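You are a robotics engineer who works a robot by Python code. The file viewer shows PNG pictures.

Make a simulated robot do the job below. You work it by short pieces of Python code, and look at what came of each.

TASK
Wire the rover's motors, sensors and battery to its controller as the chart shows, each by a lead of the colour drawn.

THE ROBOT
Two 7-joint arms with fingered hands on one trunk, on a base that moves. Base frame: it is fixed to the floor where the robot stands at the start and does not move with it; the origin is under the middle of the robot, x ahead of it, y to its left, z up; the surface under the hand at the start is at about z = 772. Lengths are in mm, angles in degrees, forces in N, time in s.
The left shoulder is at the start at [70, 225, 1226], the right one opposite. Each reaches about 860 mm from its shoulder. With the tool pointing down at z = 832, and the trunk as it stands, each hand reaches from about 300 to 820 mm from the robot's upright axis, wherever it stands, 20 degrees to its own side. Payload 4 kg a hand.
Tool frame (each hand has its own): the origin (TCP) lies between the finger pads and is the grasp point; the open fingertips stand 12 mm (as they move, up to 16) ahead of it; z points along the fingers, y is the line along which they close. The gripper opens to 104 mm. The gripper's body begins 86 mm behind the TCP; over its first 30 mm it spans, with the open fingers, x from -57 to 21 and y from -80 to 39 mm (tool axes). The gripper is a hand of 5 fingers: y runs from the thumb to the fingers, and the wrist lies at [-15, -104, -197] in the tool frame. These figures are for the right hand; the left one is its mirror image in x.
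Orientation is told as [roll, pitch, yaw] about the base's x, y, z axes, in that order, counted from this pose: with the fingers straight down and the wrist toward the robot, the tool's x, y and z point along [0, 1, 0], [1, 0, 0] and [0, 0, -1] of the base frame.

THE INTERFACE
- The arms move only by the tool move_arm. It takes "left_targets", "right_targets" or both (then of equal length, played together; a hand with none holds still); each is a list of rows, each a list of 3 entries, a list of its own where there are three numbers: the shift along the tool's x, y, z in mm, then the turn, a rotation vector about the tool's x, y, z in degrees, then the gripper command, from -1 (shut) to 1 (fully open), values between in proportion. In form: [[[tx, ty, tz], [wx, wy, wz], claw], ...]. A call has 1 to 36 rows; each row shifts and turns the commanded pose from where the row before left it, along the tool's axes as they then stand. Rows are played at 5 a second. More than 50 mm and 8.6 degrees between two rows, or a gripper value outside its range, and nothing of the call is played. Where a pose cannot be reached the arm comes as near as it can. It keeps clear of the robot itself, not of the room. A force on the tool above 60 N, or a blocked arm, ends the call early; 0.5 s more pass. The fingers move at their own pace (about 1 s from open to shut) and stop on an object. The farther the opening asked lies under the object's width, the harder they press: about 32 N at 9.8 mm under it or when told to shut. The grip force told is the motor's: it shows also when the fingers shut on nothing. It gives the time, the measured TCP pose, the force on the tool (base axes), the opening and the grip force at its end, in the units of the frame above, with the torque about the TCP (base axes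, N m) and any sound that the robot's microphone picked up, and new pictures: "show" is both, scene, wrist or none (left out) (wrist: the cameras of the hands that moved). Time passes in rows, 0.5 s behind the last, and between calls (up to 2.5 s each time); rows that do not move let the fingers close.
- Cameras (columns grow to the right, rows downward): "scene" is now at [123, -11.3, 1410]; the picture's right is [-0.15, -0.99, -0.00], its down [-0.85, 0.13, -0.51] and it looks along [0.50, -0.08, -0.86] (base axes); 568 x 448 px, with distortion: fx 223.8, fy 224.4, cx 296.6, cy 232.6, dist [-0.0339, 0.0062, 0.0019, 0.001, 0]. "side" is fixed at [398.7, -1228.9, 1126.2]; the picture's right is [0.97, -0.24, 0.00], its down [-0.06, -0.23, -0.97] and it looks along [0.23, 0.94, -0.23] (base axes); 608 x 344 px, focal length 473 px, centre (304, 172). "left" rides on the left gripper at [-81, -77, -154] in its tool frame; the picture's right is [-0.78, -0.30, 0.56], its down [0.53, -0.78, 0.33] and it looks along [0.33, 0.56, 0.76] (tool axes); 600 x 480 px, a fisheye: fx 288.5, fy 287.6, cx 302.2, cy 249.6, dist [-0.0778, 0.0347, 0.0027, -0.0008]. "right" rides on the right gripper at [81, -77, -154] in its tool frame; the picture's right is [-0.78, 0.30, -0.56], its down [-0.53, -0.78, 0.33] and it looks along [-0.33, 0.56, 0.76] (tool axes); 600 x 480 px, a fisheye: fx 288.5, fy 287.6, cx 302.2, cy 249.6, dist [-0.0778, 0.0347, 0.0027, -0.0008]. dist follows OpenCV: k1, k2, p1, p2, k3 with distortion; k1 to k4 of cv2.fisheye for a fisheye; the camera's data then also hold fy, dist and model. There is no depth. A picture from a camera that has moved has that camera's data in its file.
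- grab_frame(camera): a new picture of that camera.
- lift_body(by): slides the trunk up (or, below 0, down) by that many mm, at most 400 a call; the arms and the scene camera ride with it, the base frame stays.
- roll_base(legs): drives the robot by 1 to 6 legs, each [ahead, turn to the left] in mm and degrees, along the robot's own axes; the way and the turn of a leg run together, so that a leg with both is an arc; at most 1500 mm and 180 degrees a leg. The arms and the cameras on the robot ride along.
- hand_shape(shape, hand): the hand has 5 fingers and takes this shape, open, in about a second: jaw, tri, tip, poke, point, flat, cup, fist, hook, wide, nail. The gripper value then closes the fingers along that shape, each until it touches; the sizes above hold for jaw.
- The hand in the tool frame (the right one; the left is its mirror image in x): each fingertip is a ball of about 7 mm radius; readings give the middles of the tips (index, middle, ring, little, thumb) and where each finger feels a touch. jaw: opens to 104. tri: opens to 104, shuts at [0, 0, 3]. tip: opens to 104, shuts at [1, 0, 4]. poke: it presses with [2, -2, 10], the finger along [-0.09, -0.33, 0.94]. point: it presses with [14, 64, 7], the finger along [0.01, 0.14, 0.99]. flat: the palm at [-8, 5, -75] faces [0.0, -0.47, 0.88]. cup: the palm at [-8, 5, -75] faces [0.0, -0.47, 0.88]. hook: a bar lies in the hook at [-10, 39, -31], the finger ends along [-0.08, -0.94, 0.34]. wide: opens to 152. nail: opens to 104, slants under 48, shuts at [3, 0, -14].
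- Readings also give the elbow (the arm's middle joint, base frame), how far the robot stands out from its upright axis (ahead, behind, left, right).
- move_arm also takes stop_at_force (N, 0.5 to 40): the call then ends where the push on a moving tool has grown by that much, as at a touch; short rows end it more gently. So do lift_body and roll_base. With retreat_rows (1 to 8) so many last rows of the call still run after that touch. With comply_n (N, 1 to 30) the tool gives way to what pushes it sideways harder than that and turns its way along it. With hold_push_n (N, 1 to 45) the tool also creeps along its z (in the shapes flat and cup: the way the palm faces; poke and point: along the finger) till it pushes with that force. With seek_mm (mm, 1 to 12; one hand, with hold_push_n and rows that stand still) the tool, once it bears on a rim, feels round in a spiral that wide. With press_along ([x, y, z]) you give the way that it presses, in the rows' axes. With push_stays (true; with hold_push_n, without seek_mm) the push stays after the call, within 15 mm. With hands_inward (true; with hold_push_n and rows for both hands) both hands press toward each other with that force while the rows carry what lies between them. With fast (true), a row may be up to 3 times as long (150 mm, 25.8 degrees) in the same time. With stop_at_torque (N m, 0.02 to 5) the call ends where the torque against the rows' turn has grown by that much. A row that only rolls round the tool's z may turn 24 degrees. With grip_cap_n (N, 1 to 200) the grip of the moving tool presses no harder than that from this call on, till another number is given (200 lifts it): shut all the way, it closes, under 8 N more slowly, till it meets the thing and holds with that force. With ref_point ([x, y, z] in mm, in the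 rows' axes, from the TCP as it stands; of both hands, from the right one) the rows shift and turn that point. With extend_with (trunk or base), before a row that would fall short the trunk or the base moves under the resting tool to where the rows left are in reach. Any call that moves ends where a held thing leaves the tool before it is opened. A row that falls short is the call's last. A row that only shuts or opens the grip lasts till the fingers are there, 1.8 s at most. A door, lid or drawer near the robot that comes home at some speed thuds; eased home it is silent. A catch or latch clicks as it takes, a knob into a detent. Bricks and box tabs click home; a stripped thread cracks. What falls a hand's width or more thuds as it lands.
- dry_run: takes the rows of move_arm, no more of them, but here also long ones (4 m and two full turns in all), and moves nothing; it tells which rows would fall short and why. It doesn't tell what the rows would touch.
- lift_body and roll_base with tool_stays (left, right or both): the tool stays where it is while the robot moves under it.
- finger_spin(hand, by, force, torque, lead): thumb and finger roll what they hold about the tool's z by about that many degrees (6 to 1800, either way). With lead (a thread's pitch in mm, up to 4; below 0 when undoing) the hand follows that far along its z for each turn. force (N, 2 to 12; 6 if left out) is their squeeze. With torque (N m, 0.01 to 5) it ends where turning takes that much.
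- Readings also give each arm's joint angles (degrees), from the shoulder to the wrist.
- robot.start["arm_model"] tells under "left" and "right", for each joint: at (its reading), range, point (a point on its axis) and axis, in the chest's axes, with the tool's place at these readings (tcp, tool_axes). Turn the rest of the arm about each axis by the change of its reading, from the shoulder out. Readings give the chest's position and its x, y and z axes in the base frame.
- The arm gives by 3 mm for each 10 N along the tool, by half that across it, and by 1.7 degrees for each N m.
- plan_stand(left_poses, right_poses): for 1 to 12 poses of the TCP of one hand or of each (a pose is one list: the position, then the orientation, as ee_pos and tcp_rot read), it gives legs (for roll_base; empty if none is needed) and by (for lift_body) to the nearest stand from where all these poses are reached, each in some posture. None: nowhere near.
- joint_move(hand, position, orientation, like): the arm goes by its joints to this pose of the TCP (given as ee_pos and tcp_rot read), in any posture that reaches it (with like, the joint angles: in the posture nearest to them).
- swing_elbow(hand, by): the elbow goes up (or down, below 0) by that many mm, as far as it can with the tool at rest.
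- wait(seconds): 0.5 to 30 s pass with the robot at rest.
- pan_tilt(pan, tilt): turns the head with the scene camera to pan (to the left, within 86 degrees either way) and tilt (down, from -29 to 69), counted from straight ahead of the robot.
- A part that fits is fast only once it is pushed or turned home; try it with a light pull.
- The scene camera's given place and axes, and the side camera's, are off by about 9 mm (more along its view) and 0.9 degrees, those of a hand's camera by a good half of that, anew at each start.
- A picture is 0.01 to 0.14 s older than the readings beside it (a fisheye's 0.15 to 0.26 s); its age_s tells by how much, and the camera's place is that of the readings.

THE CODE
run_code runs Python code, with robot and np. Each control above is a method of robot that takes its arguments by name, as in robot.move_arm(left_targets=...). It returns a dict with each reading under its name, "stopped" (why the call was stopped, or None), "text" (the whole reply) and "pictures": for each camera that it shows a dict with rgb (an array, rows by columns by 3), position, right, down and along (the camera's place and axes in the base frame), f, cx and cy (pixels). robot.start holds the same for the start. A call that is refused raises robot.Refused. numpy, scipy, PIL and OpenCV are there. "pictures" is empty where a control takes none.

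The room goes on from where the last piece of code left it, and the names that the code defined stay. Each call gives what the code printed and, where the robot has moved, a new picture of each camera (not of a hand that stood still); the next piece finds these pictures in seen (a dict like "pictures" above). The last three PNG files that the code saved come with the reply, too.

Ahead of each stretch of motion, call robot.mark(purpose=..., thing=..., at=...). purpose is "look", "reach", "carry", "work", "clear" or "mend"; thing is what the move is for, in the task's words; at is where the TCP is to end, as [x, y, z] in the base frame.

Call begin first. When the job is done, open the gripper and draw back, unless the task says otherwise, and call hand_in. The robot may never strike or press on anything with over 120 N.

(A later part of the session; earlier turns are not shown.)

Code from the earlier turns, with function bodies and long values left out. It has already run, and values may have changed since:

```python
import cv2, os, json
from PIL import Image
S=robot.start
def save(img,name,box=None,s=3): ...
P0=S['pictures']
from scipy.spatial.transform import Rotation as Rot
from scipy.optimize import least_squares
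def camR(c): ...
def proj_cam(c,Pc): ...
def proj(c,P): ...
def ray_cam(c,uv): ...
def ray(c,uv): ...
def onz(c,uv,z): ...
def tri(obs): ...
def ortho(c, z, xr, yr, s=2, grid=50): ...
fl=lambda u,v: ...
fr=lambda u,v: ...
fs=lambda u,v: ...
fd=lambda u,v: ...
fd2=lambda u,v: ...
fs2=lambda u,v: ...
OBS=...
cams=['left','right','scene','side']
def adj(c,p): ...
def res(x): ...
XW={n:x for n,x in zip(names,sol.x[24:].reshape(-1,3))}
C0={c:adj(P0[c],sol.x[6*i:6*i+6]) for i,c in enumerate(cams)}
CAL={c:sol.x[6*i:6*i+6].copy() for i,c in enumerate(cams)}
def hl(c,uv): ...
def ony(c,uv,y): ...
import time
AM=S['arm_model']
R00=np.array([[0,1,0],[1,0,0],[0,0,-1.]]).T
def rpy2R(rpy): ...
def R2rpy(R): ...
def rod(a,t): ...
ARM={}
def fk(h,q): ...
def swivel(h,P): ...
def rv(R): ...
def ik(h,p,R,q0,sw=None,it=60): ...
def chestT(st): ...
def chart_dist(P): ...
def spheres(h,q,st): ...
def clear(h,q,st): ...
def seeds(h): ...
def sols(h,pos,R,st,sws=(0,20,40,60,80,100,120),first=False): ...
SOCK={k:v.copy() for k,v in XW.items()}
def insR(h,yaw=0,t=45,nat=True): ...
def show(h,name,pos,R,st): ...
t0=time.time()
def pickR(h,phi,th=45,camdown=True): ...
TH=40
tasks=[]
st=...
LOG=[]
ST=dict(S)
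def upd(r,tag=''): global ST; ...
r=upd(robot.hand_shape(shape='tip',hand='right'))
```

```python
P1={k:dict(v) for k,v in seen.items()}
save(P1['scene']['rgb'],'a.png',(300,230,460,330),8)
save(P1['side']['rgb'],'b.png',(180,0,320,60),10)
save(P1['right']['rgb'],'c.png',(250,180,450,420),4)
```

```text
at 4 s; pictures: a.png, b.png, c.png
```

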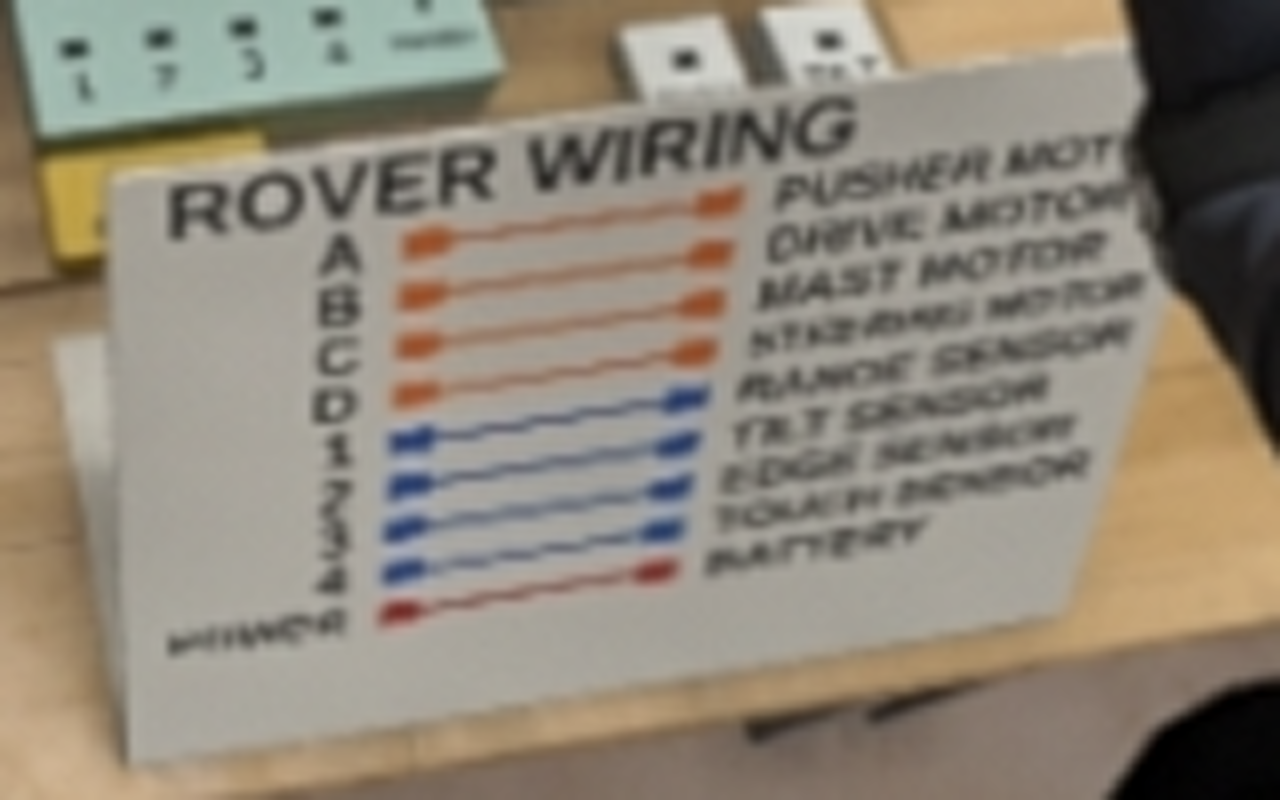

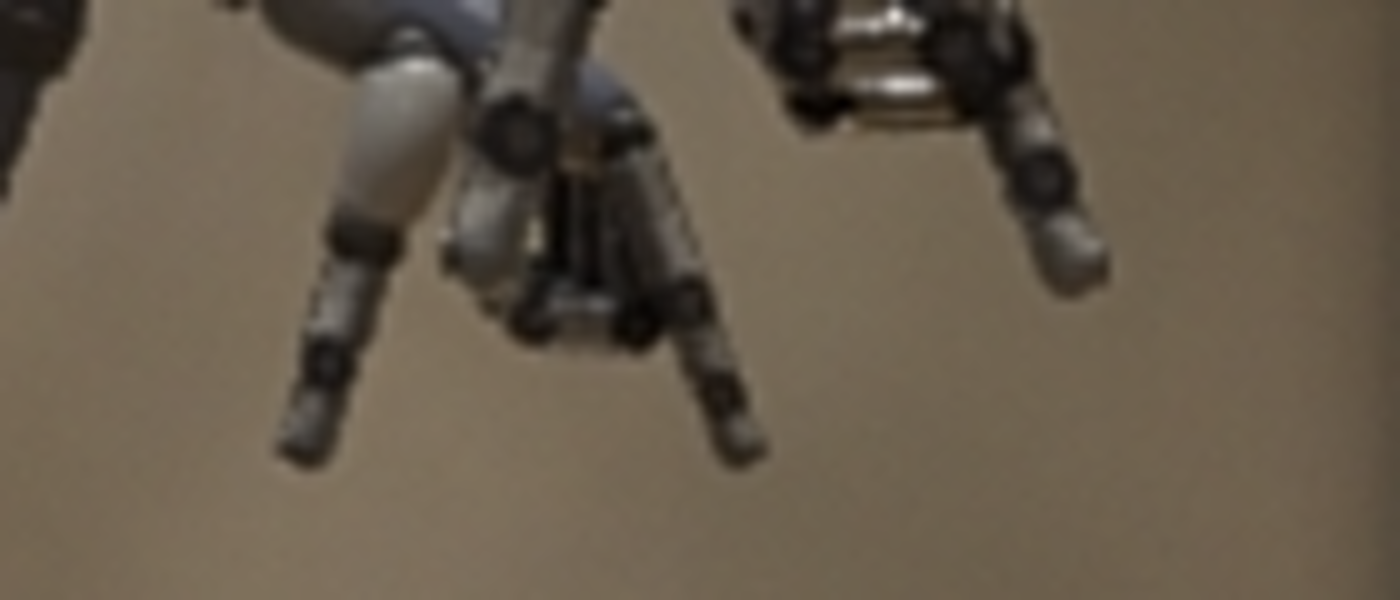

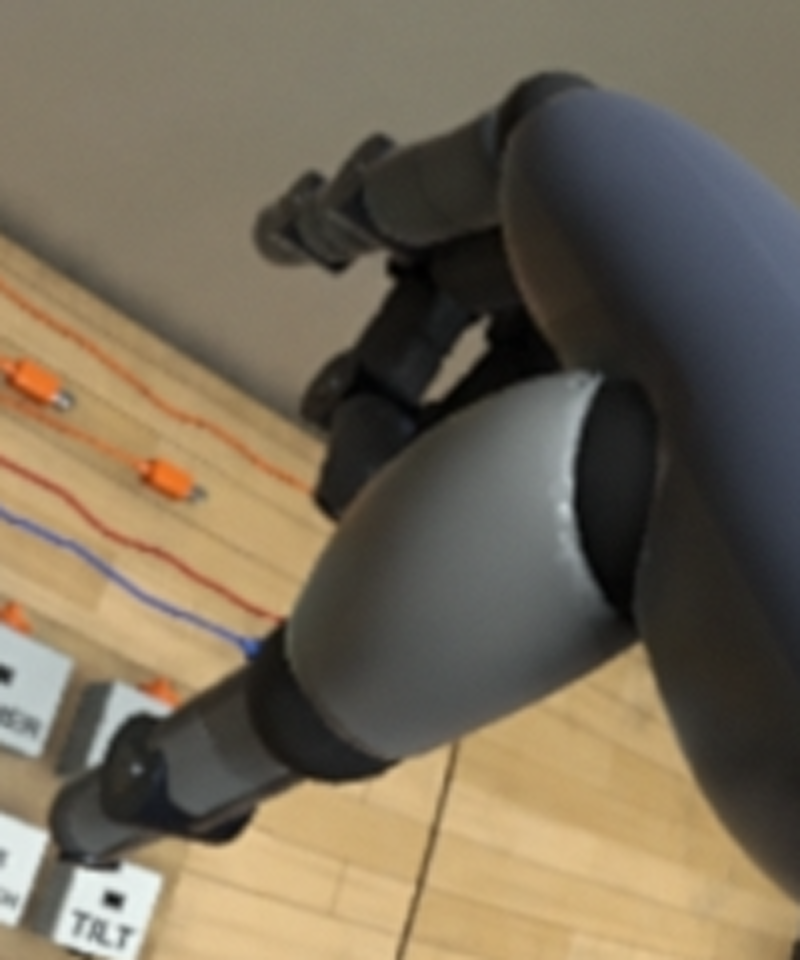

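```python
def show(h,name,pos,R,st,sws=(40,60,80,100,120)):
    o=sols(h,pos,R,st,sws); print(h[0],name,' '.join('%d:%d/%d'%(a,c,w) for a,q,c,w in o), o[len(o)//2][1].round() if o else '')
for st in [(200,-280,0,1300)]:
    for n in ['TOUCH','TILT','EDGE','RANGE','DRIVE','STEER','1','3','B','D','BAT']: show('left',n+' y180 camdown',SOCK[n]+[0,0,15],insR('left',180,45,False),st)
    for n in ['TOUCH','TILT']: show('left',n+' y180 nat',SOCK[n]+[0,0,15],insR('left',180,45,True),st)
    for n in ['EDGE','RANGE','DRIVE','STEER','B','D']: show('left',n+' y0 camdown',SOCK[n]+[0,0,15],insR('left',0,45,False),st)
    for n in ['B','C','D']: show('right',n+' nat',SOCK[n]+[0,0,15],insR('right',0,45),st)
    for n in ['A','C','D']: show('right',n+' camdown',SOCK[n]+[0,0,15],insR('right',0,45,False),st)
    for n in ['TOUCH','TILT','POW']: show('right',n+' y180 camdown',SOCK[n]+[0,0,15],insR('right',180,45,False),st)
    for n,p in {'L1f':(705,148),'L3f':(688,257),'L4f':(795,272)}.items(): show('left',n+' littledown',np.r_[p,778],pickR('left',0,45,False),st)
    for n,p in {'L1f':(705,148)}.items(): show('left',n+' camdown',np.r_[p,778],pickR('left',0,45),st)
    for a in (30,60): show('left','dragged %d'%a,[700,130,778],pickR('left',a,45),st)
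    for y in (0,-20,-40,20): show('left','BAT %d'%y,SOCK['BAT']+[0,0,15],insR('left',y,45),st)
    for n,p in {'O3l':(802,-232),'Rl':(703,-280)}.items(): show('right',n+' littledown',np.r_[p,778],pickR('right',90,45,False),st)
Image.fromarray(ortho(C0['right'],816,(440,660),(-360,-80),4,20)).save('a.png')
```

```text
l TOUCH y180 camdown 40:-34/203 60:10/203 80:58/203 100:86/203 120:86/203 [  39.    9.  -81.   77.   98.  -65. -146.]
l TILT y180 camdown 40:-42/203 60:-3/203 80:40/203 100:71/203 120:71/203 [  40.   -3.  -82.   65.   97.  -64. -146.]
l EDGE y180 camdown 60:198/51 80:211/34 100:218/34 120:220/51 [  58.   64. -110.   76.  132.  -80.  155.]
l RANGE y180 camdown 100:167/43 120:167/66 [  78.   53. -141.   85.  149.  -64.  154.]
l DRIVE y180 camdown 60:179/61 80:195/61 100:205/61 120:210/61 [  62.   51. -109.   57.  136.  -90.  154.]
l STEER y180 camdown 100:201/91 120:208/111 [  76.   42. -133.   70.  154.  -73.  157.]
l 1 y180 camdown 40:119/160 60:148/115 120:148/116 [  23.   41.  -49.   87.   99.  -93. -168.]
l 3 y180 camdown 40:83/160 60:118/158 80:118/133 100:118/133 [  41.   38.  -77.   88.  110.  -75. -163.]
l B y180 camdown 40:89/100 60:128/100 120:186/100 [  34.   32.  -54.   74.  100.  -94. -168.]
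l D y180 camdown 40:52/100 60:96/100 80:132/100 [  35.   22.  -56.   72.   96.  -91. -162.]
l BAT y180 camdown 40:75/163 60:75/113 80:75/86 [  13.   42.  -48.   97.   94.  -87. -164.]
l TOUCH y180 nat  
l TILT y180 nat  
l EDGE y0 camdown 40:7/152 60:11/93 80:11/62 100:11/63 120:11/96 [  6.  55. -73. 121. -28. -98.  63.]
l RANGE y0 camdown 40:-42/181 60:-26/132 80:-14/110 [  -5.   38.  -60.  119.  -40. -100.   47.]
l DRIVE y0 camdown 40:42/166 60:58/109 80:69/80 100:75/81 120:77/112 [ 21.  50. -75. 113. -17. -95.  57.]
l STEER y0 camdown 40:-11/214 60:18/172 80:40/148 100:60/153 120:73/186 [  27.   35.  -82.  109.  -17. -107.   57.]
l B y0 camdown 40:-49/203 60:-2/203 120:83/203 [  17.   11.  -69.   96.  -34. -109.   42.]
l D y0 camdown 40:-49/204 60:-42/204 120:83/204 [  20.   -3.  -72.   83.  -35. -111.   45.]
r B nat 40:-48/203 60:-14/203 80:22/203 100:66/203 120:87/203 [ 29.  23. -85.  99. -16. -41. 120.]
r C nat 40:-45/204 60:-8/204 80:25/204 100:62/204 120:85/204 [ 28.  30. -84. 103. -16. -38. 120.]
r D nat 40:-35/204 60:2/204 80:29/204 100:59/204 120:82/204 [ 26.  36. -82. 106. -16. -34. 120.]
r A camdown  
r C camdown 60:-35/204 80:8/204 100:52/204 [  34.  -18.  -88.   60.  -13. -113.   60.]
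r D camdown 40:-52/204 60:-44/204 120:80/204 [  22.  -12.  -74.   71.  -35. -110.   47.]
r TOUCH y180 camdown 40:72/203 60:86/203 80:86/203 120:86/203 [  34.   50.  -74.   93.  110.  -76. -170.]
r TILT y180 camdown 120:123/203 [  76.   49. -138.   90.  148.  -58.  160.]
r POW y180 camdown 40:9/160 60:56/160 80:100/160 100:130/160 [  41.   32.  -78.   86.  108.  -73. -158.]
l L1f littledown 40:138/129 60:165/100 100:190/72 120:194/94 [  45.   52. -103.   86.   -4.  -71. -166.]
l L3f littledown 40:170/20 60:190/21 100:209/21 120:211/21 [  42.   61. -101.   79.   -9.  -56. -163.]
l L4f littledown 40:141/6 60:163/6 120:193/6 [ 25.  44. -49.  55. -13. -41. 161.]
l L1f camdown 40:176/26 60:194/26 80:205/26 100:211/26 120:213/26 [ 26.  61. -67.  61. -13.  39.   2.]
l dragged 30 40:176/105 60:196/61 80:209/36 100:215/32 120:217/49 [ 16.  63. -61.  84.  98.   9. -92.]
l dragged 60 40:155/119 60:179/82 80:193/55 100:201/52 120:204/74 [ 21.  57. -68.  90. -26. -42.  49.]
l BAT 0 40:2/144 60:2/82 80:2/45 100:2/39 [ -8.  60. -61. 116. -55. -19. 145.]
l BAT -20 40:27/137 60:27/77 80:27/42 100:27/35 120:27/59 [ -0.  61. -60. 111.  99.  -5. -13.]
l BAT -40 40:58/136 60:58/81 80:58/50 100:58/46 120:58/70 [ 13.  59. -66. 104. 115. -26. -34.]
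l BAT 20 40:-9/151 60:-9/92 80:-9/60 100:-9/59 [ -7.  56. -72. 119. -58. -45. 154.]
r O3l littledown 40:-5/-1 60:25/-2 80:59/-2 100:91/-1 120:117/-2 [ 43.  13. -79.  51.  46.  -6.  66.]
r Rl littledown 40:5/97 60:41/96 80:73/96 100:105/97 [ 33.  29. -79.  79.  -6. -14. 114.]
at 4 s; pictures: a.png
```

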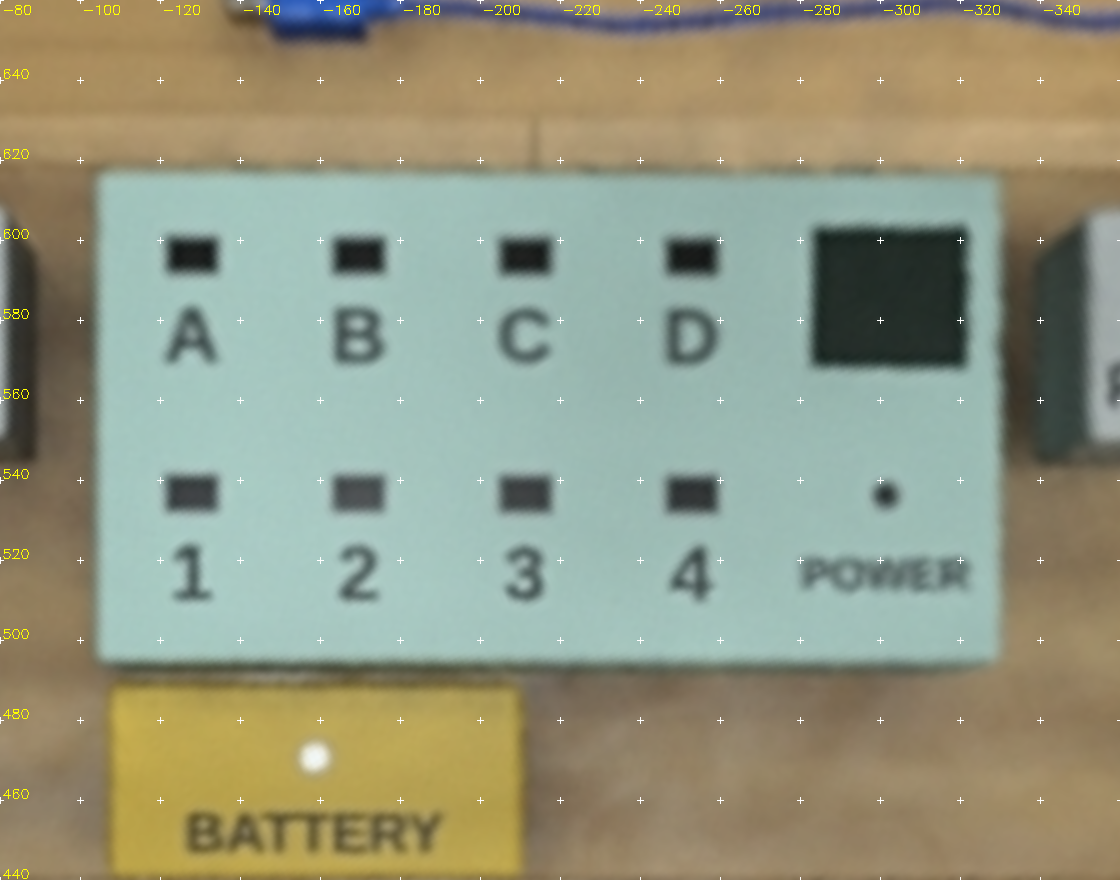

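```python
robot.mark(purpose='reach',thing='leads',at=[673,-545,1197])
r=upd(robot.roll_base(legs=[[0,-70],[269,0],[50,70]])); print(r['text'])
```

```text
t: 12.5
left_ee_pos: [657.2, -159.8, 1169.1]
left_tcp_rot: [0.0, 0.0, -0.5]
left_ft_force: [-0.1, 0.1, 0.7]
left_torque: [-0.01, 0.01, -0.02]
left_finger_gap: 103.9
left_finger_force: 0.1
left_shape: tip
left_fingertips: [[-1.3, 58.1, 2.0], [8.2, -4.0, -47.5], [24.6, -6.8, -56.0], [35.8, -7.9, -61.0], [-1.0, -60.1, 0.9]]
left_joint angles: [31.8, -1.2, -15.6, 118.1, -2.8, -113.4, 14.3]
left_elbow: [391.1, -66.6, 1113.3]
right_ee_pos: [669.9, -548.0, 1196.8]
right_tcp_rot: [0.0, 0.0, -0.6]
right_ft_force: [-0.2, -0.2, -0.9]
right_torque: [-0.02, 0.01, 0.0]
right_finger_gap: 103.9
right_finger_force: 0.0
right_shape: tip
right_fingertips: [[0.8, 57.6, 1.7], [-9.3, -4.2, -47.0], [-24.9, -7.1, -55.2], [-35.7, -9.7, -61.9], [0.1, -60.1, 1.7]]
right_joint angles: [36.8, 29.6, -10.7, 116.0, 30.5, -107.3, 22.3]
right_elbow: [381.0, -666.1, 1161.3]
trunk travel left (down, up): [-878.0, 62.0]
robot x, y, heading: [130.9, -277.9, -0.6]
stands out: [611.0, 270.0, 308.0, 459.0]
chest position: [126.9, -278.3, 1383.8]
chest axes: [[1.0, -0.0099, -0.0002], [0.0099, 1.0, 0.0004], [0.0002, -0.0004, 1.0]]
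head pan, tilt: [-8.7, 59.6]
at 12 s; pictures: scene, right, left, side
```

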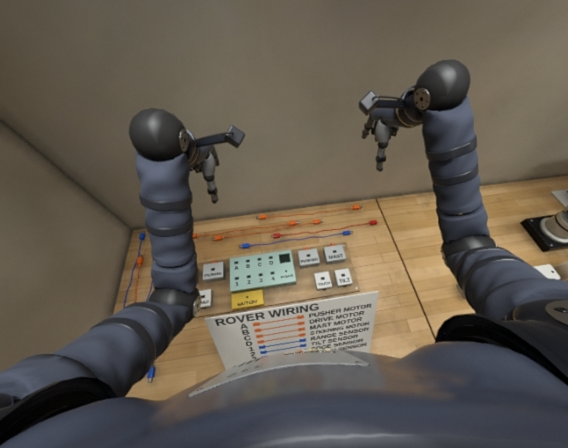

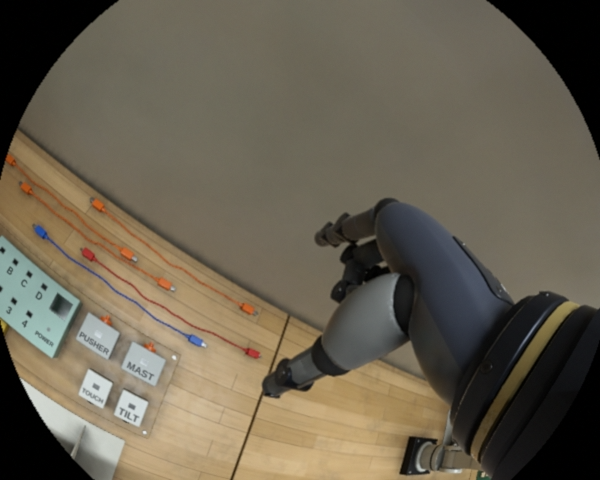

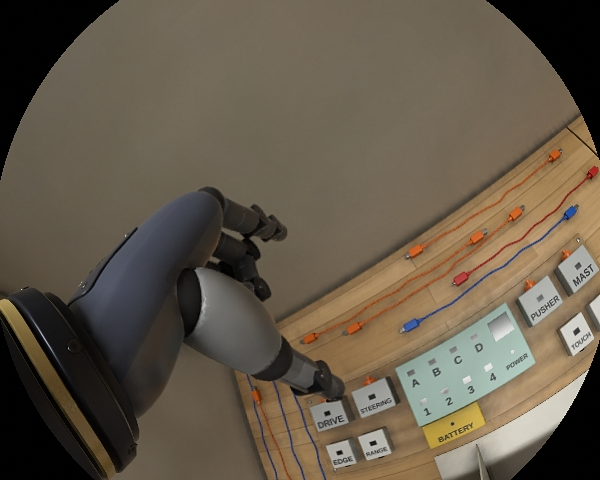

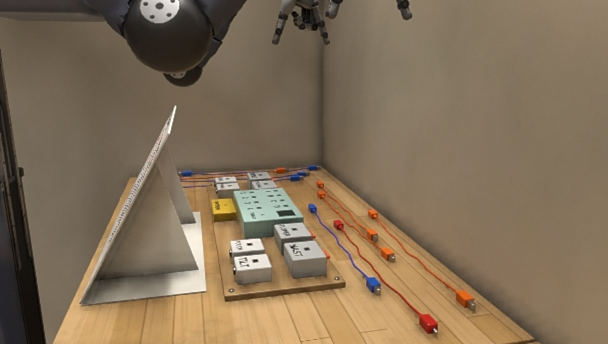

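```python
P2={k:dict(v) for k,v in seen.items()}
g=np.clip(255*(P2['side']['rgb']/255.)**0.6,0,255).astype(np.uint8)
save(g,'a.png',(0,0,200,344),4)
def edge(img,v):
    row=img[v-1:v+2,:60].astype(float).mean((0,2)); return row.round()
for v in (250,300,330): print(v,edge(P0['side']['rgb'],v)[10:36],edge(P2['side']['rgb'],v)[22:50])
```

```text
250 [ 13.  13.  12.  11.  16.  44.  93. 100.  98.  97.  97.  97.  96.  94.  93.  91.  90.  89.  89.  88.  88.  87.  86.  86.  86.  86.] [ 22.  20.  20.  18.  13.  13.  28.  46.  41.  41.  81. 112. 111. 108. 109. 108. 108. 107. 107. 108. 108. 108. 107. 107. 107. 107. 107. 107.]
300 [14. 13. 14. 14. 15. 13. 14. 13. 13. 14. 13. 12. 17. 44. 90. 94. 91. 90. 90. 89. 87. 87. 87. 85. 84. 84.] [ 18.  15.  16.  15.  16.  16.  16.  16.  16.  16.  17.  15.  16.  17.  14.   9.  20.  57. 112. 110. 106. 106. 107. 107. 108. 107. 107. 107.]
330 [34. 35. 29. 20. 19. 14. 14. 13. 12. 12. 13. 13. 13. 13. 13. 13.  8. 19. 51. 98. 96. 94. 93. 93. 92. 91.] [ 35.  34.  30.  16.  22.  17.  15.  15.  15.  15.  15.  16.  16.  16.  15.  15.  15.  15.  14.  11.  13.  39.  90. 111. 111. 108. 108. 109.]
at 12 s; pictures: a.png
```

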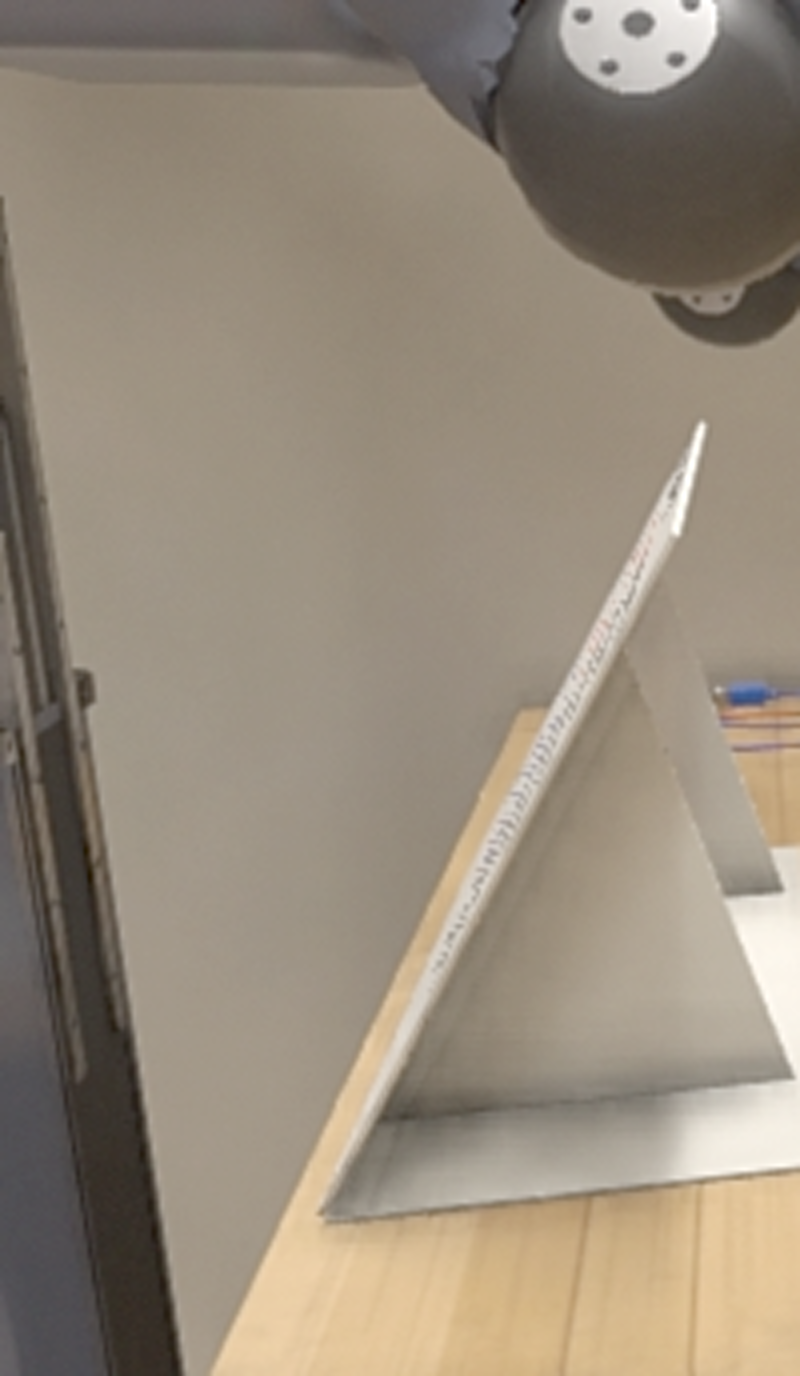

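```python
p,d1=hl(C0['side'],(23.2,300)); p,d2=hl(C0['side'],(39.1,300))
# p+t1*d1 = c ; p+t2*d2 = c+(127,-279)
t=np.linalg.solve(np.c_[-d1,d2],[126,-279]); print('column corner rel',p+t[0]*d1)
def cal(pic,name): return adj(pic,CAL[name])
for nm,PP in (('P1',P1),('P2',P2)):
    ims=[]
    for c in ('left','right'):
        cc=cal(PP[c],c); im=ortho(cc,812,(440,660),(-560,120),2,0)
        for k in SOCK:
            if k[:2] in('ch','co','sc'): continue
            q=onz(cc,proj(cc,SOCK[k])[0],812); cv2.drawMarker(im,(int(round((120-q[1])*2)),int(round((660-q[0])*2))),(255,0,0),cv2.MARKER_CROSS,9,1)
        ims.append(im)
    Image.fromarray(np.vstack(ims)).save(nm+'.png')
```

```text
column corner rel [-33.23  -3.54]
at 12 s; pictures: P1.png, P2.png
```

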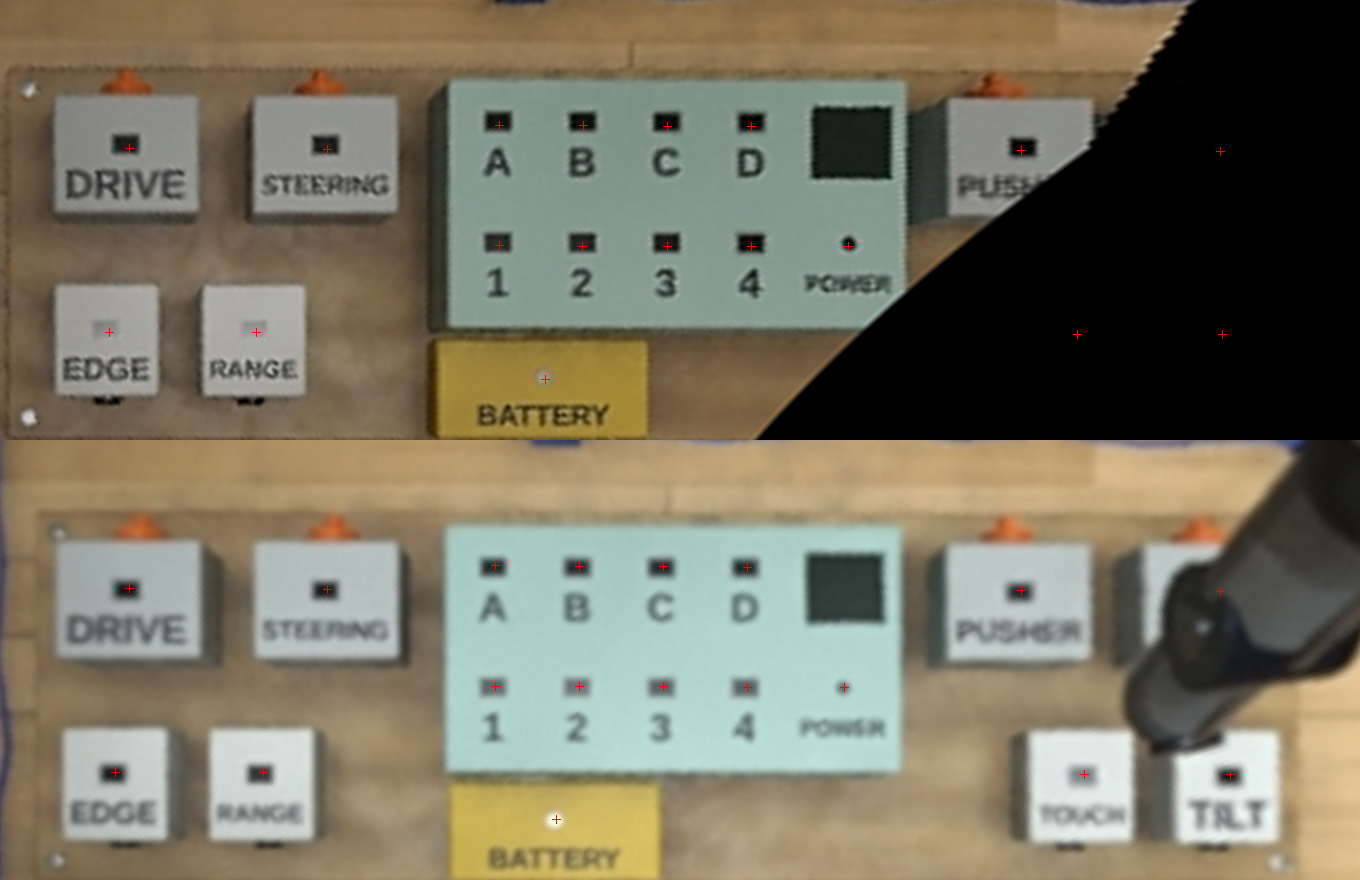

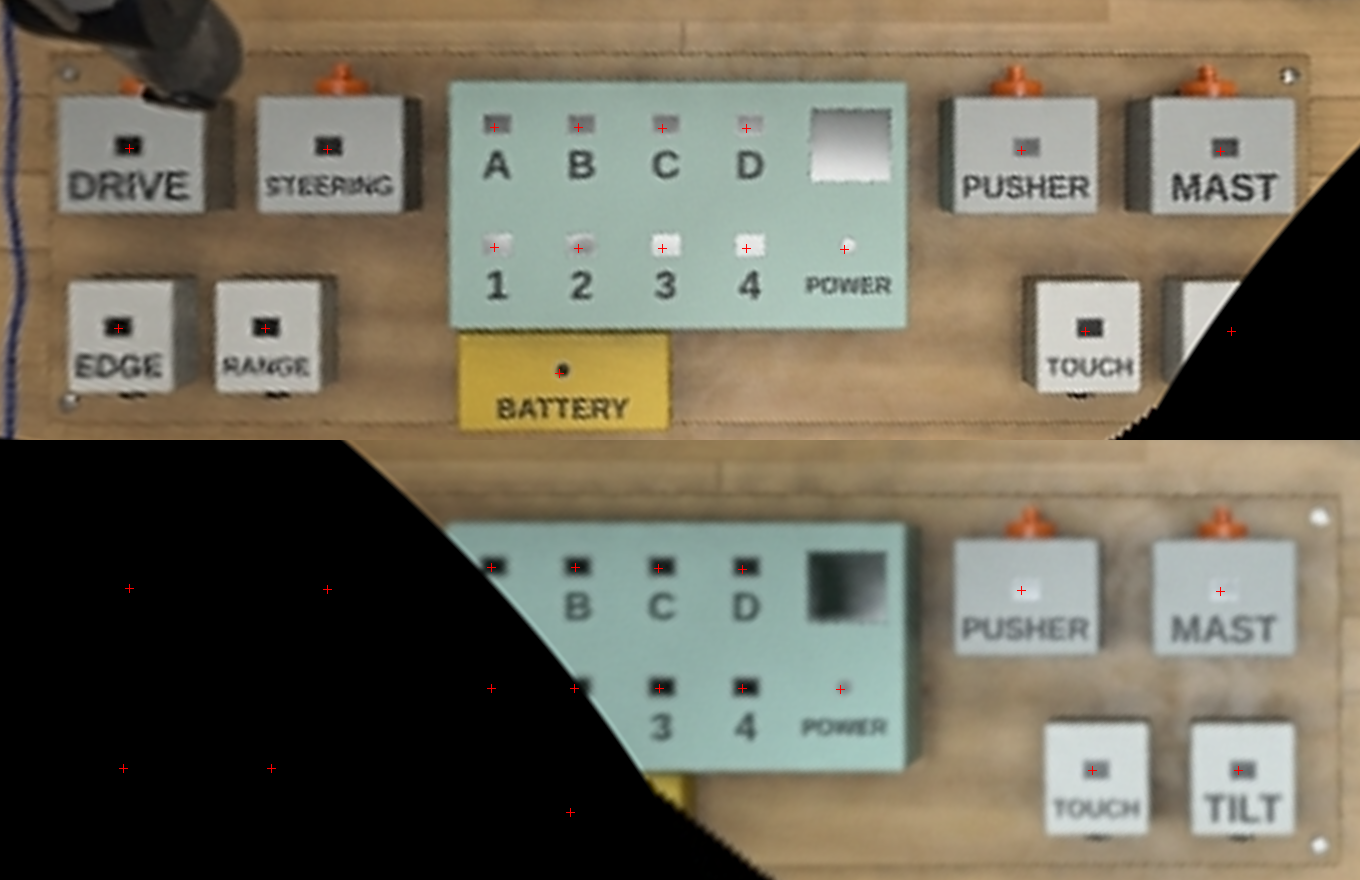

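```python
for c in ('left','right','scene'):
    for PP in (P0,P1,P2): print(c,PP[c]['position'],np.round(PP[c]['along'],4).tolist(),np.round(PP[c]['right'],4).tolist())
    for i in range(3):
        g=robot.grab_frame(camera=c); pp=g['pictures'][c]; print('   ',pp['position'],np.abs(pp['rgb'].astype(float)-P2[c]['rgb']).mean(), [k for k in g if k!='pictures'])
for t,r in LOG: print(r['left_ee_pos'],r['right_ee_pos'],r['chest position'])
```

```text
left [ 451.3   42.3 1163.7] [0.555, 0.334, -0.7618] [-0.2967, -0.7761, -0.5563]
left [ 452.4   42.8 1324.6] [0.5547, 0.334, -0.762] [-0.2971, -0.776, -0.5564]
left [ 579.8 -240.1 1322.6] [0.5571, 0.3299, -0.7621] [-0.3036, -0.7732, -0.5567]
    [ 579.8 -240.1 1322.6] 2.84290625 ['stopped', 'text', 'taken']
    [ 579.8 -240.1 1322.6] 9.203163194444445 ['stopped', 'text', 'taken']
    [ 579.8 -240.1 1322.6] 0.7685150462962963 ['stopped', 'text', 'taken']
right [ 467.1 -184.4 1192.7] [0.5546, -0.3347, -0.7619] [0.2959, -0.7764, 0.5564]
right [ 467.2 -183.8 1351.7] [0.5546, -0.3351, -0.7616] [0.2959, -0.7761, 0.5569]
right [ 592.3 -467.3 1351. ] [0.553, -0.3394, -0.7609] [0.2874, -0.7795, 0.5566]
    [ 592.3 -467.3 1351. ] 5.464280092592593 ['stopped', 'text', 'taken']
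    [ 592.3 -467.3 1351. ] 0.8872650462962963 ['stopped', 'text', 'taken']
    [ 592.3 -467.3 1351. ] 3.7318900462962965 ['stopped', 'text', 'taken']
scene [ 123.   -11.3 1410. ] [0.5007, -0.0766, -0.8622] [-0.1514, -0.9885, -0.0001]
scene [ 123.   -11.3 1567.4] [0.5007, -0.0766, -0.8622] [-0.1514, -0.9885, -0.0001]
scene [ 250.2 -290.5 1567.4] [0.4999, -0.0813, -0.8623] [-0.1612, -0.9869, -0.0004]
    [ 250.2 -290.5 1567.4] 0.7989316104963112 ['stopped', 'text', 'taken']
    [ 250.2 -290.5 1567.4] 0.8007589809691482 ['stopped', 'text', 'taken']
    [ 250.2 -290.5 1567.4] 0.7997241260060363 ['stopped', 'text', 'taken']
[529.0, 124.3, 1170.1] [544.0, -265.6, 1196.0] [0.5, 0.8, 1383.1]
[526.4, 124.2, 1171.4] [542.5, -265.3, 1197.1] [0.8, 1.1, 1383.0]
[526.7, 124.2, 1171.4] [542.6, -265.3, 1197.1] [1.0, 1.1, 1383.0]
[657.2, -159.8, 1169.1] [669.9, -548.0, 1196.8] [126.9, -278.3, 1383.8]
at 12 s; pictures: none, as the robot has not moved
```

```python
robot.mark(purpose='reach',thing='leads',at=[742,-548,1197])
r=upd(robot.roll_base(legs=[[72,0]])); print(r['text'])
```

```text
t: 14.1
left_ee_pos: [736.1, -161.3, 1167.4]
left_tcp_rot: [-0.1, 0.3, -0.7]
left_ft_force: [0.1, 0.6, 0.1]
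left_torque: [-0.03, 0.05, -0.01]
left_finger_gap: 104.0
left_finger_force: 0.2
left_shape: tip
left_fingertips: [[-1.3, 58.1, 2.0], [8.2, -4.0, -47.5], [24.6, -6.8, -56.0], [35.8, -7.9, -61.0], [-1.0, -60.1, 0.9]]
left_joint angles: [31.8, -1.2, -15.6, 118.0, -2.8, -113.4, 14.3]
left_elbow: [463.5, -67.0, 1112.7]
right_ee_pos: [745.9, -551.3, 1194.2]
right_tcp_rot: [0.0, 0.3, -0.7]
right_ft_force: [0.5, 0.1, -0.2]
right_torque: [0.0, 0.03, 0.0]
right_finger_gap: 103.9
right_finger_force: 0.2
right_shape: tip
right_fingertips: [[0.8, 57.6, 1.7], [-9.3, -4.2, -47.0], [-24.9, -7.1, -55.2], [-35.7, -9.7, -61.9], [0.1, -60.1, 1.7]]
right_joint angles: [36.8, 29.6, -10.7, 115.9, 30.5, -107.3, 22.2]
right_elbow: [453.8, -666.5, 1163.6]
trunk travel left (down, up): [-878.0, 62.0]
robot x, y, heading: [202.3, -279.2, -0.7]
stands out: [616.0, 270.0, 308.0, 459.0]
chest position: [205.6, -278.6, 1383.7]
chest axes: [[0.9999, -0.0125, -0.0041], [0.0125, 0.9999, 0.0001], [0.0041, -0.0002, 1.0]]
head pan, tilt: [-8.7, 59.5]
at 14 s; pictures: scene, right, left, side
```

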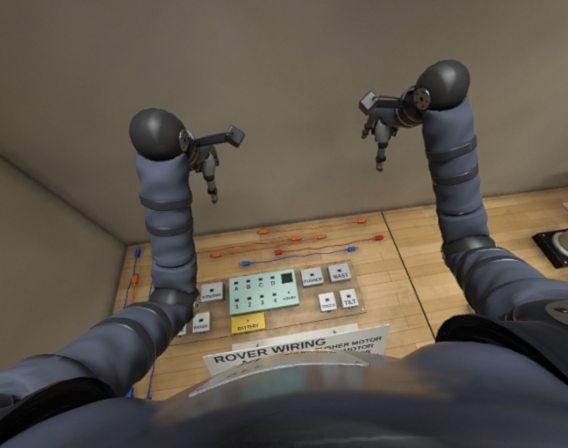

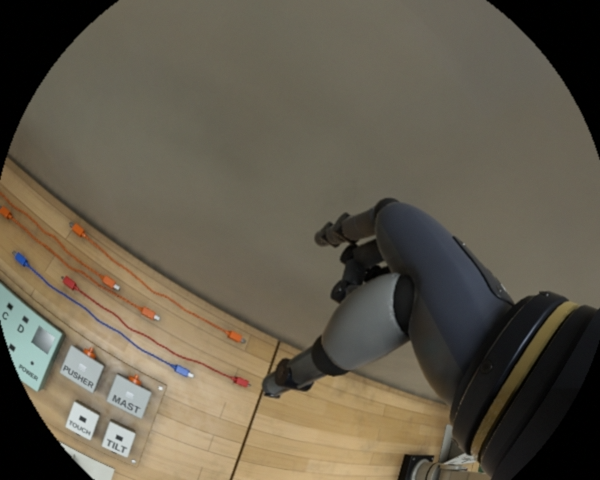

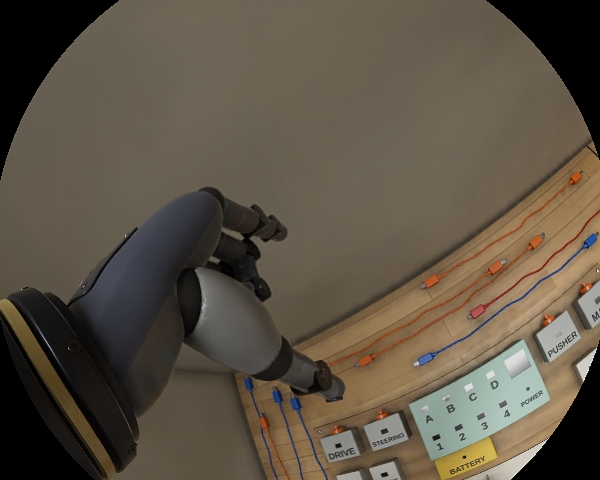

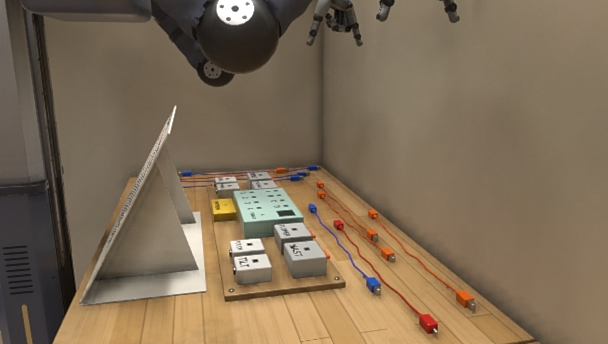

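```python
def grab(c):
    return robot.grab_frame(camera=c)['pictures'][c]
P3={c:grab(c) for c in cams}
for c in cams: print(c,P3[c]['position'],seen[c]['position'])
SK=['A','B','C','D','1','2','3','4','POW','BAT','DRIVE','STEER','PUSH','MAST','EDGE','RANGE','TOUCH','TILT']
def patch(c,ctr,hx,hy,s=4,gray=True):
    xs=np.arange(hx*s,-hx*s-1,-1)/s+ctr[0]; ys=np.arange(hy*s,-hy*s-1,-1)/s+ctr[1]
    X,Y=np.meshgrid(xs,ys,indexing='ij')
    uv=proj(c,np.c_[X.ravel(),Y.ravel(),np.full(X.size,ctr[2])]).reshape(X.shape+(2,)).astype(np.float32)
    im=c['rgb'].astype(np.float32)
    if gray: im=im.mean(2)
    return cv2.remap(im,uv[...,0],uv[...,1],cv2.INTER_CUBIC),uv
def findsock(c,k,rad=5):
    ctr=SOCK[k]; s=4; hx,hy=(8,10) if k not in('POW','BAT') else (7,7)
    if ((ctr-c['position'])@c['along'])<20: return None
    im,uv=patch(c,ctr,hx+rad,hy+rad,s)
    H,W=c['rgb'].shape[:2]
    if uv[...,0].min()<2 or uv[...,1].min()<2 or uv[...,0].max()>W-3 or uv[...,1].max()>H-3 or im.min()<1: return None
    mmpx=2*(hx+rad)/np.linalg.norm(uv[0,uv.shape[1]//2]-uv[-1,uv.shape[1]//2]); mmpy=2*(hy+rad)/np.linalg.norm(uv[uv.shape[0]//2,0]-uv[uv.shape[0]//2,-1])
    X,Y=np.meshgrid(np.arange(-hx*s,hx*s+1)/s,np.arange(-hy*s,hy*s+1)/s,indexing='ij')
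    T=((np.abs(X)<=4.4)&(np.abs(Y)<=6.4)) if k not in('POW','BAT') else (np.hypot(X,Y)<=3.2)
    T=cv2.GaussianBlur(T.astype(np.float32),(0,0),sigmaX=0.8*mmpy*s,sigmaY=0.8*mmpx*s)
    m=np.abs(cv2.matchTemplate(im,T,cv2.TM_CCOEFF_NORMED)); i,j=np.unravel_index(m.argmax(),m.shape)
    if m[i,j]<0.9 or i in(0,m.shape[0]-1) or j in(0,m.shape[1]-1): return None
    di=0.5*(m[i-1,j]-m[i+1,j])/(m[i-1,j]-2*m[i,j]+m[i+1,j]); dj=0.5*(m[i,j-1]-m[i,j+1])/(m[i,j-1]-2*m[i,j]+m[i,j+1])
    p=ctr+[rad-(i+di)/s,rad-(j+dj)/s,0]
    return proj(c,p)[0],p-ctr,m[i,j]
VIEWS=[]
def addview(name,pic,skip=()):
    c=cal(pic,name); o={}
    for k in SK:
        if k in skip: continue
        f=findsock(c,k)
        if f is not None: o[k]=f[0]
    if len(o)>=2: VIEWS.append((name,pic,o))
    return o
for PP in (P0,P1,P2,P3):
    for c in ('left','right','scene'): print(c,list(addview(c,PP[c])))
VIEWS.append(('side',P0['side'],{k:np.array(uv) for k,c,uv in OBS if c=='side' and k in SK}))
TCPOBS=[]  # (camera, point in tool frame, pixel, sigma)
def bundle(verbose=True):
    global SOCK,CAL,VD
    n=len(VIEWS); grp={**{k:0 for k in SK[:9]},'BAT':1,**{k:2 for k in SK[10:14]},**{k:3 for k in SK[14:]}}
    def unpack(x):
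        C={c:x[6*i:6*i+6] for i,c in enumerate(cams)}; XY=x[24:60].reshape(18,2); Z=x[60:64]
        return C,{k:np.r_[XY[i],Z[grp[k]]] for i,k in enumerate(SK)},x[64:].reshape(-1,6)
    def res(x):
        C,X,D=unpack(x); r=[]
        for (nm,pic,o),d in zip(VIEWS,D):
            c=adj(pic,C[nm]+d); r+=list(((proj(c,np.array([X[k] for k in o]))-np.array(list(o.values())))/(0.25 if nm!='side' else 0.6)).ravel())
            r+=list(d[:3]/0.4)+list(d[3:]/0.05)
        for i,c in enumerate(cams):
            s=0.55 if i<2 else 1; r+=list(C[c][:3]/(6*s))+list(C[c][3:]/(0.6*s))
        return np.array(r)
    x0=np.r_[np.concatenate([CAL[c] for c in cams]),np.array([SOCK[k][:2] for k in SK]).ravel(),[SOCK[k][2] for k in('A','BAT','DRIVE','EDGE')],np.zeros(6*n)]
    so=least_squares(res,x0,loss='soft_l1',x_scale='jac',max_nfev=30)
    C,X,VD=unpack(so.x); CAL={c:C[c].copy() for c in C}; SOCK={k:X[k] for k in X}
    if verbose:
        print('rms',np.sqrt(np.mean(so.fun**2)))
        for c in cams: print(c,CAL[c])
        print({k:SOCK[k].round(1).tolist() for k in SK})
bundle(); print(VD)
```

```text
left [ 657.1 -241.5 1321. ] [ 657.1 -241.5 1321. ]
right [ 670.1 -467.7 1350.7] [ 670.1 -467.7 1350.7]
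scene [ 329.2 -291.5 1566.9] [ 329.2 -291.5 1566.9]
side [  398.7 -1228.9  1126.2] [  398.7 -1228.9  1126.2]
left ['1', 'BAT', 'DRIVE', 'STEER', 'EDGE', 'RANGE']
right ['A', 'B', 'C', 'D', '1', '2', '3', '4', 'POW', 'BAT', 'DRIVE', 'STEER', 'PUSH', 'RANGE', 'TOUCH', 'TILT']
scene ['A', 'B', 'C', 'D', '1', '2', '3', '4', 'POW', 'DRIVE', 'STEER', 'PUSH', 'MAST', 'EDGE', 'RANGE']
left ['A', '1', '2', '3', 'BAT', 'DRIVE', 'STEER', 'EDGE', 'RANGE']
right ['A', 'B', 'C', 'D', '1', '2', '3', '4', 'POW', 'BAT', 'DRIVE', 'STEER', 'PUSH', 'EDGE', 'RANGE', 'TOUCH', 'TILT']
scene ['A', 'B', 'C', 'D', '1', '2', '3', '4', 'POW', 'DRIVE', 'STEER', 'PUSH', 'MAST', 'EDGE', 'RANGE', 'TOUCH', 'TILT']
left ['A', 'B', 'C', '3', '4', 'POW', 'BAT', 'DRIVE', 'STEER', 'PUSH', 'MAST', 'EDGE', 'RANGE', 'TOUCH']
right ['B', 'C', 'D', '3', '4', 'POW', 'PUSH', 'TOUCH', 'TILT']
scene ['A', 'B', 'C', 'D', '1', '2', '3', '4', 'POW', 'BAT', 'STEER', 'PUSH', 'MAST', 'TOUCH', 'TILT']
left ['C', 'D', '1', '2', '3', '4', 'POW', 'STEER']
right ['D', 'POW', 'PUSH', 'MAST', 'TOUCH', 'TILT']
scene ['A', 'B', 'C', 'D', '1', '2', '3', '4', 'POW', 'BAT', 'STEER', 'PUSH', 'MAST', 'RANGE', 'TOUCH', 'TILT']
rms 0.44395976828771644
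left [ 0.89  1.09  6.53 -0.39  0.44 -0.34]
right [ 0.09 -0.52 -2.67  0.09  0.22  0.2 ]
scene [ 2.37  0.43 -1.15 -0.05  0.17 -0.22]
side [ 3.55 -2.34 -5.61  0.05 -0.22  0.01]
{'A': [597.5, -128.0, 813.2], 'B': [597.6, -170.0, 813.2], 'C': [597.6, -212.1, 813.2], 'D': [597.4, -254.0, 813.2], '1': [537.5, -128.0, 813.2], '2': [537.5, -170.0, 813.2], '3': [537.5, -212.1, 813.2], '4': [537.4, -254.1, 813.2], 'POW': [537.3, -303.0, 813.2], 'BAT': [471.2, -158.0, 795.7], 'DRIVE': [586.6, 57.1, 809.0], 'STEER': [586.6, -43.0, 809.0], 'PUSH': [586.3, -393.1, 809.0], 'MAST': [586.4, -492.9, 809.0], 'EDGE': [494.6, 67.2, 801.5], 'RANGE': [494.6, -8.1, 801.5], 'TOUCH': [494.1, -427.9, 801.5], 'TILT': [494.0, -503.0, 801.5]}
[[-0.23 -0.08  0.07  0.   -0.02 -0.01]
 [-0.3  -0.01  0.07  0.01 -0.02  0.  ]
 [ 0.03  0.04 -0.01 -0.01  0.01  0.  ]
 [ 0.34  0.06 -0.05 -0.03  0.03 -0.02]
 [ 0.25 -0.12 -0.02  0.01  0.03  0.01]
 [ 0.04  0.06 -0.04 -0.02  0.01  0.  ]
 [-0.36 -0.03  0.27  0.04 -0.05  0.04]
 [-0.1  -0.32 -0.08  0.03 -0.02  0.04]
 [-0.02 -0.   -0.03 -0.   -0.01 -0.01]
 [ 0.27  0.06 -0.24 -0.02  0.06 -0.01]
 [ 0.14  0.83 -0.   -0.06  0.02 -0.06]
 [-0.05 -0.1   0.08  0.03 -0.01  0.  ]
 [ 0.01 -0.01 -0.02  0.   -0.    0.  ]]
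at 14 s; pictures: none, as the robot has not moved
```

```python
def colmask(rgb,col):
    f=rgb.astype(np.float32)+1; r,g,b=f[...,0],f[...,1],f[...,2]; s=r+g+b
    if col=='blue': v=(b-r)/s; return np.clip((v+0.05)/0.2,0,1)
    if col=='orange': v=(r-g)/s; return np.clip((v-0.17)/0.12,0,1)
    if col=='red': v=(r-g)/s; return np.clip((v-0.22)/0.2,0,1)
def boxpts(x0,x1,w,h): return np.array([[x,y,z] for x in(x0,x1) for y in(-w/2,w/2) for z in(-h/2,h/2)])
BE=[(0,1),(0,2),(1,3),(2,3),(4,5),(4,6),(5,7),(6,7),(0,4),(1,5),(2,6),(3,7)]
PD=dict(L=27,W=16,H=16,TL=10,TW=8,TH=12)
def drawplug(c,p,R,s=6,half=45,extra=(),img=None):
    # plug frame: x toward tip, y across the pinch, z third; origin = middle of body
    u=proj(c,p)[0]; u0=int(round(u[0]))-half; v0=int(round(u[1]))-half
    src=c['rgb'] if img is None else img
    M=np.array([[s,0,(-u0+.5)*s-.5],[0,s,(-v0+.5)*s-.5]]); im=cv2.warpAffine(src,M,(2*half*s,2*half*s),flags=cv2.INTER_CUBIC); raw=im.copy()
    for B,col in ((boxpts(-PD['L']/2,PD['L']/2,PD['W'],PD['H']),(0,255,0)),(boxpts(PD['L']/2,PD['L']/2+PD['TL'],PD['TW'],PD['TH']),(255,255,0))):
        q=(proj(c,B@R.T+p)-[u0,v0]+.5)*s-.5
        for a,b in BE: cv2.line(im,tuple(int(round(t)) for t in q[a]),tuple(int(round(t)) for t in q[b]),col,1,cv2.LINE_AA)
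    for e in extra:
        q=(proj(c,e)[0]-[u0,v0]+.5)*s-.5; cv2.drawMarker(im,(int(round(q[0])),int(round(q[1]))),(255,0,255),cv2.MARKER_CROSS,11,1)
    return raw,im
def Rz(a): return Rot.from_euler('z',a,degrees=True).as_matrix()
def silhouette(c,p,R,box,ss=4,dims=None,blur=0.8):
    d=dims or PD; u0,v0,u1,v1=box; m=np.zeros(((v1-v0)*ss,(u1-u0)*ss),np.uint8)
    def fill(B,val):
        q=(proj(c,B@R.T+p)-[u0,v0]+.5)*ss-.5; hull=cv2.convexHull(q.astype(np.float32)); cv2.fillConvexPoly(m,np.round(hull*16).astype(np.int32),val,cv2.LINE_AA,4)
    tipfront=((np.array(c['position'])-p)@R[:,0])>d['L']/2
    T=boxpts(d['L']/2,d['L']/2+d['TL'],d['TW'],d['TH'])
    fill(boxpts(-d['L']/2,d['L']/2,d['W'],d['H']),255); fill(boxpts(-d['L']/2-7,-d['L']/2,6.5,6.5),255); fill(boxpts(-d['L']/2-14,-d['L']/2,3.5,3.5),255)
    if tipfront: fill(T,0)
    return cv2.GaussianBlur(cv2.resize(m.astype(np.float32)/255,(u1-u0,v1-v0),interpolation=cv2.INTER_AREA),(0,0),blur)
def crop_box(c,p,R,m=5):
    q=proj(c,boxpts(-PD['L']/2-8,PD['L']/2+4,PD['W'],PD['H'])@R.T+p); H,W=c['rgb'].shape[:2]
    return max(0,int(q[:,0].min())-m),max(0,int(q[:,1].min())-m),min(W,int(q[:,0].max())+m+1),min(H,int(q[:,1].max())+m+1)
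def fitplug(cs,col,x0,freez=False,freed=False):
    x=np.array(x0,float)  # x,y,z,phi
    for it in range(2):
        bx=[crop_box(c,x[:3],Rz(x[3])) for c in cs]; ms=[colmask(c['rgb'][b[1]:b[3],b[0]:b[2]],col) for c,b in zip(cs,bx)]
        idx=[0,1,3]+([2] if freez else []); bl=2.0 if it==0 else 0.7
        if it==0: ms=[cv2.GaussianBlur(m,(0,0),1.8) for m in ms]
        def un(v):
            y=x.copy(); y[idx]=y[idx]+v[:len(idx)]-10; d=dict(PD)
            if freed: d['L']+=v[-3]-10; d['W']+=v[-2]-10; d['H']+=v[-1]-10
            return y,d
        def res(v):
            y,d=un(v); return np.concatenate([(silhouette(c,y[:3],Rz(y[3]),b,dims=d,blur=bl)-m).ravel() for c,b,m in zip(cs,bx,ms)])
        so=least_squares(res,np.full(len(idx)+(3 if freed else 0),10.),diff_step=0.05,max_nfev=25); x,d=un(so.x)
    return x,d,np.sqrt(np.mean(so.fun**2))
V=lambda P,n:cal(P[n],n)
print(fitplug([V(P0,'left'),V(P0,'right'),V(P2,'left'),V(P2,'right'),V(P0,'side')],'blue',[684,-157,771,90],True,True))
print(fitplug([V(P3,'right'),V(P2,'left'),V(P2,'right'),V(P0,'side')],'blue',[675,-565,771,-90],True,True))
print(fitplug([V(P0,'left'),V(P0,'right'),V(P2,'left'),V(P2,'right')],'orange',[738,-48,771,90],True,True))
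print(fitplug([V(P0,'left'),V(P0,'right'),V(P1,'left'),V(P1,'right')],'blue',[712,146,771,0],True,True))
```

```text
(array([ 683.68, -157.43,  770.11,   87.81]), {'L': np.float64(28.472303993446417), 'W': np.float64(13.860655596119274), 'H': np.float64(12.560020128419314), 'TL': 10, 'TW': 8, 'TH': 12}, np.float32(0.11801122))
(array([ 679.06, -572.29,  769.52,  -90.73]), {'L': np.float64(30.123425821337474), 'W': np.float64(14.466354923707318), 'H': np.float64(9.9140594812601), 'TL': 10, 'TW': 8, 'TH': 12}, np.float32(0.114678584))
(array([737.14, -47.73, 768.47,  89.87]), {'L': np.float64(25.79830494628419), 'W': np.float64(14.122364216489787), 'H': np.float64(12.903324761236412), 'TL': 10, 'TW': 8, 'TH': 12}, np.float32(0.14562485))
(array([708.04, 147.34, 767.87,   0.35]), {'L': np.float64(28.611121966289154), 'W': np.float64(13.691265967700108), 'H': np.float64(14.409983404369175), 'TL': 10, 'TW': 8, 'TH': 12}, np.float32(0.1854703))
at 14 s; pictures: none, as the robot has not moved
```

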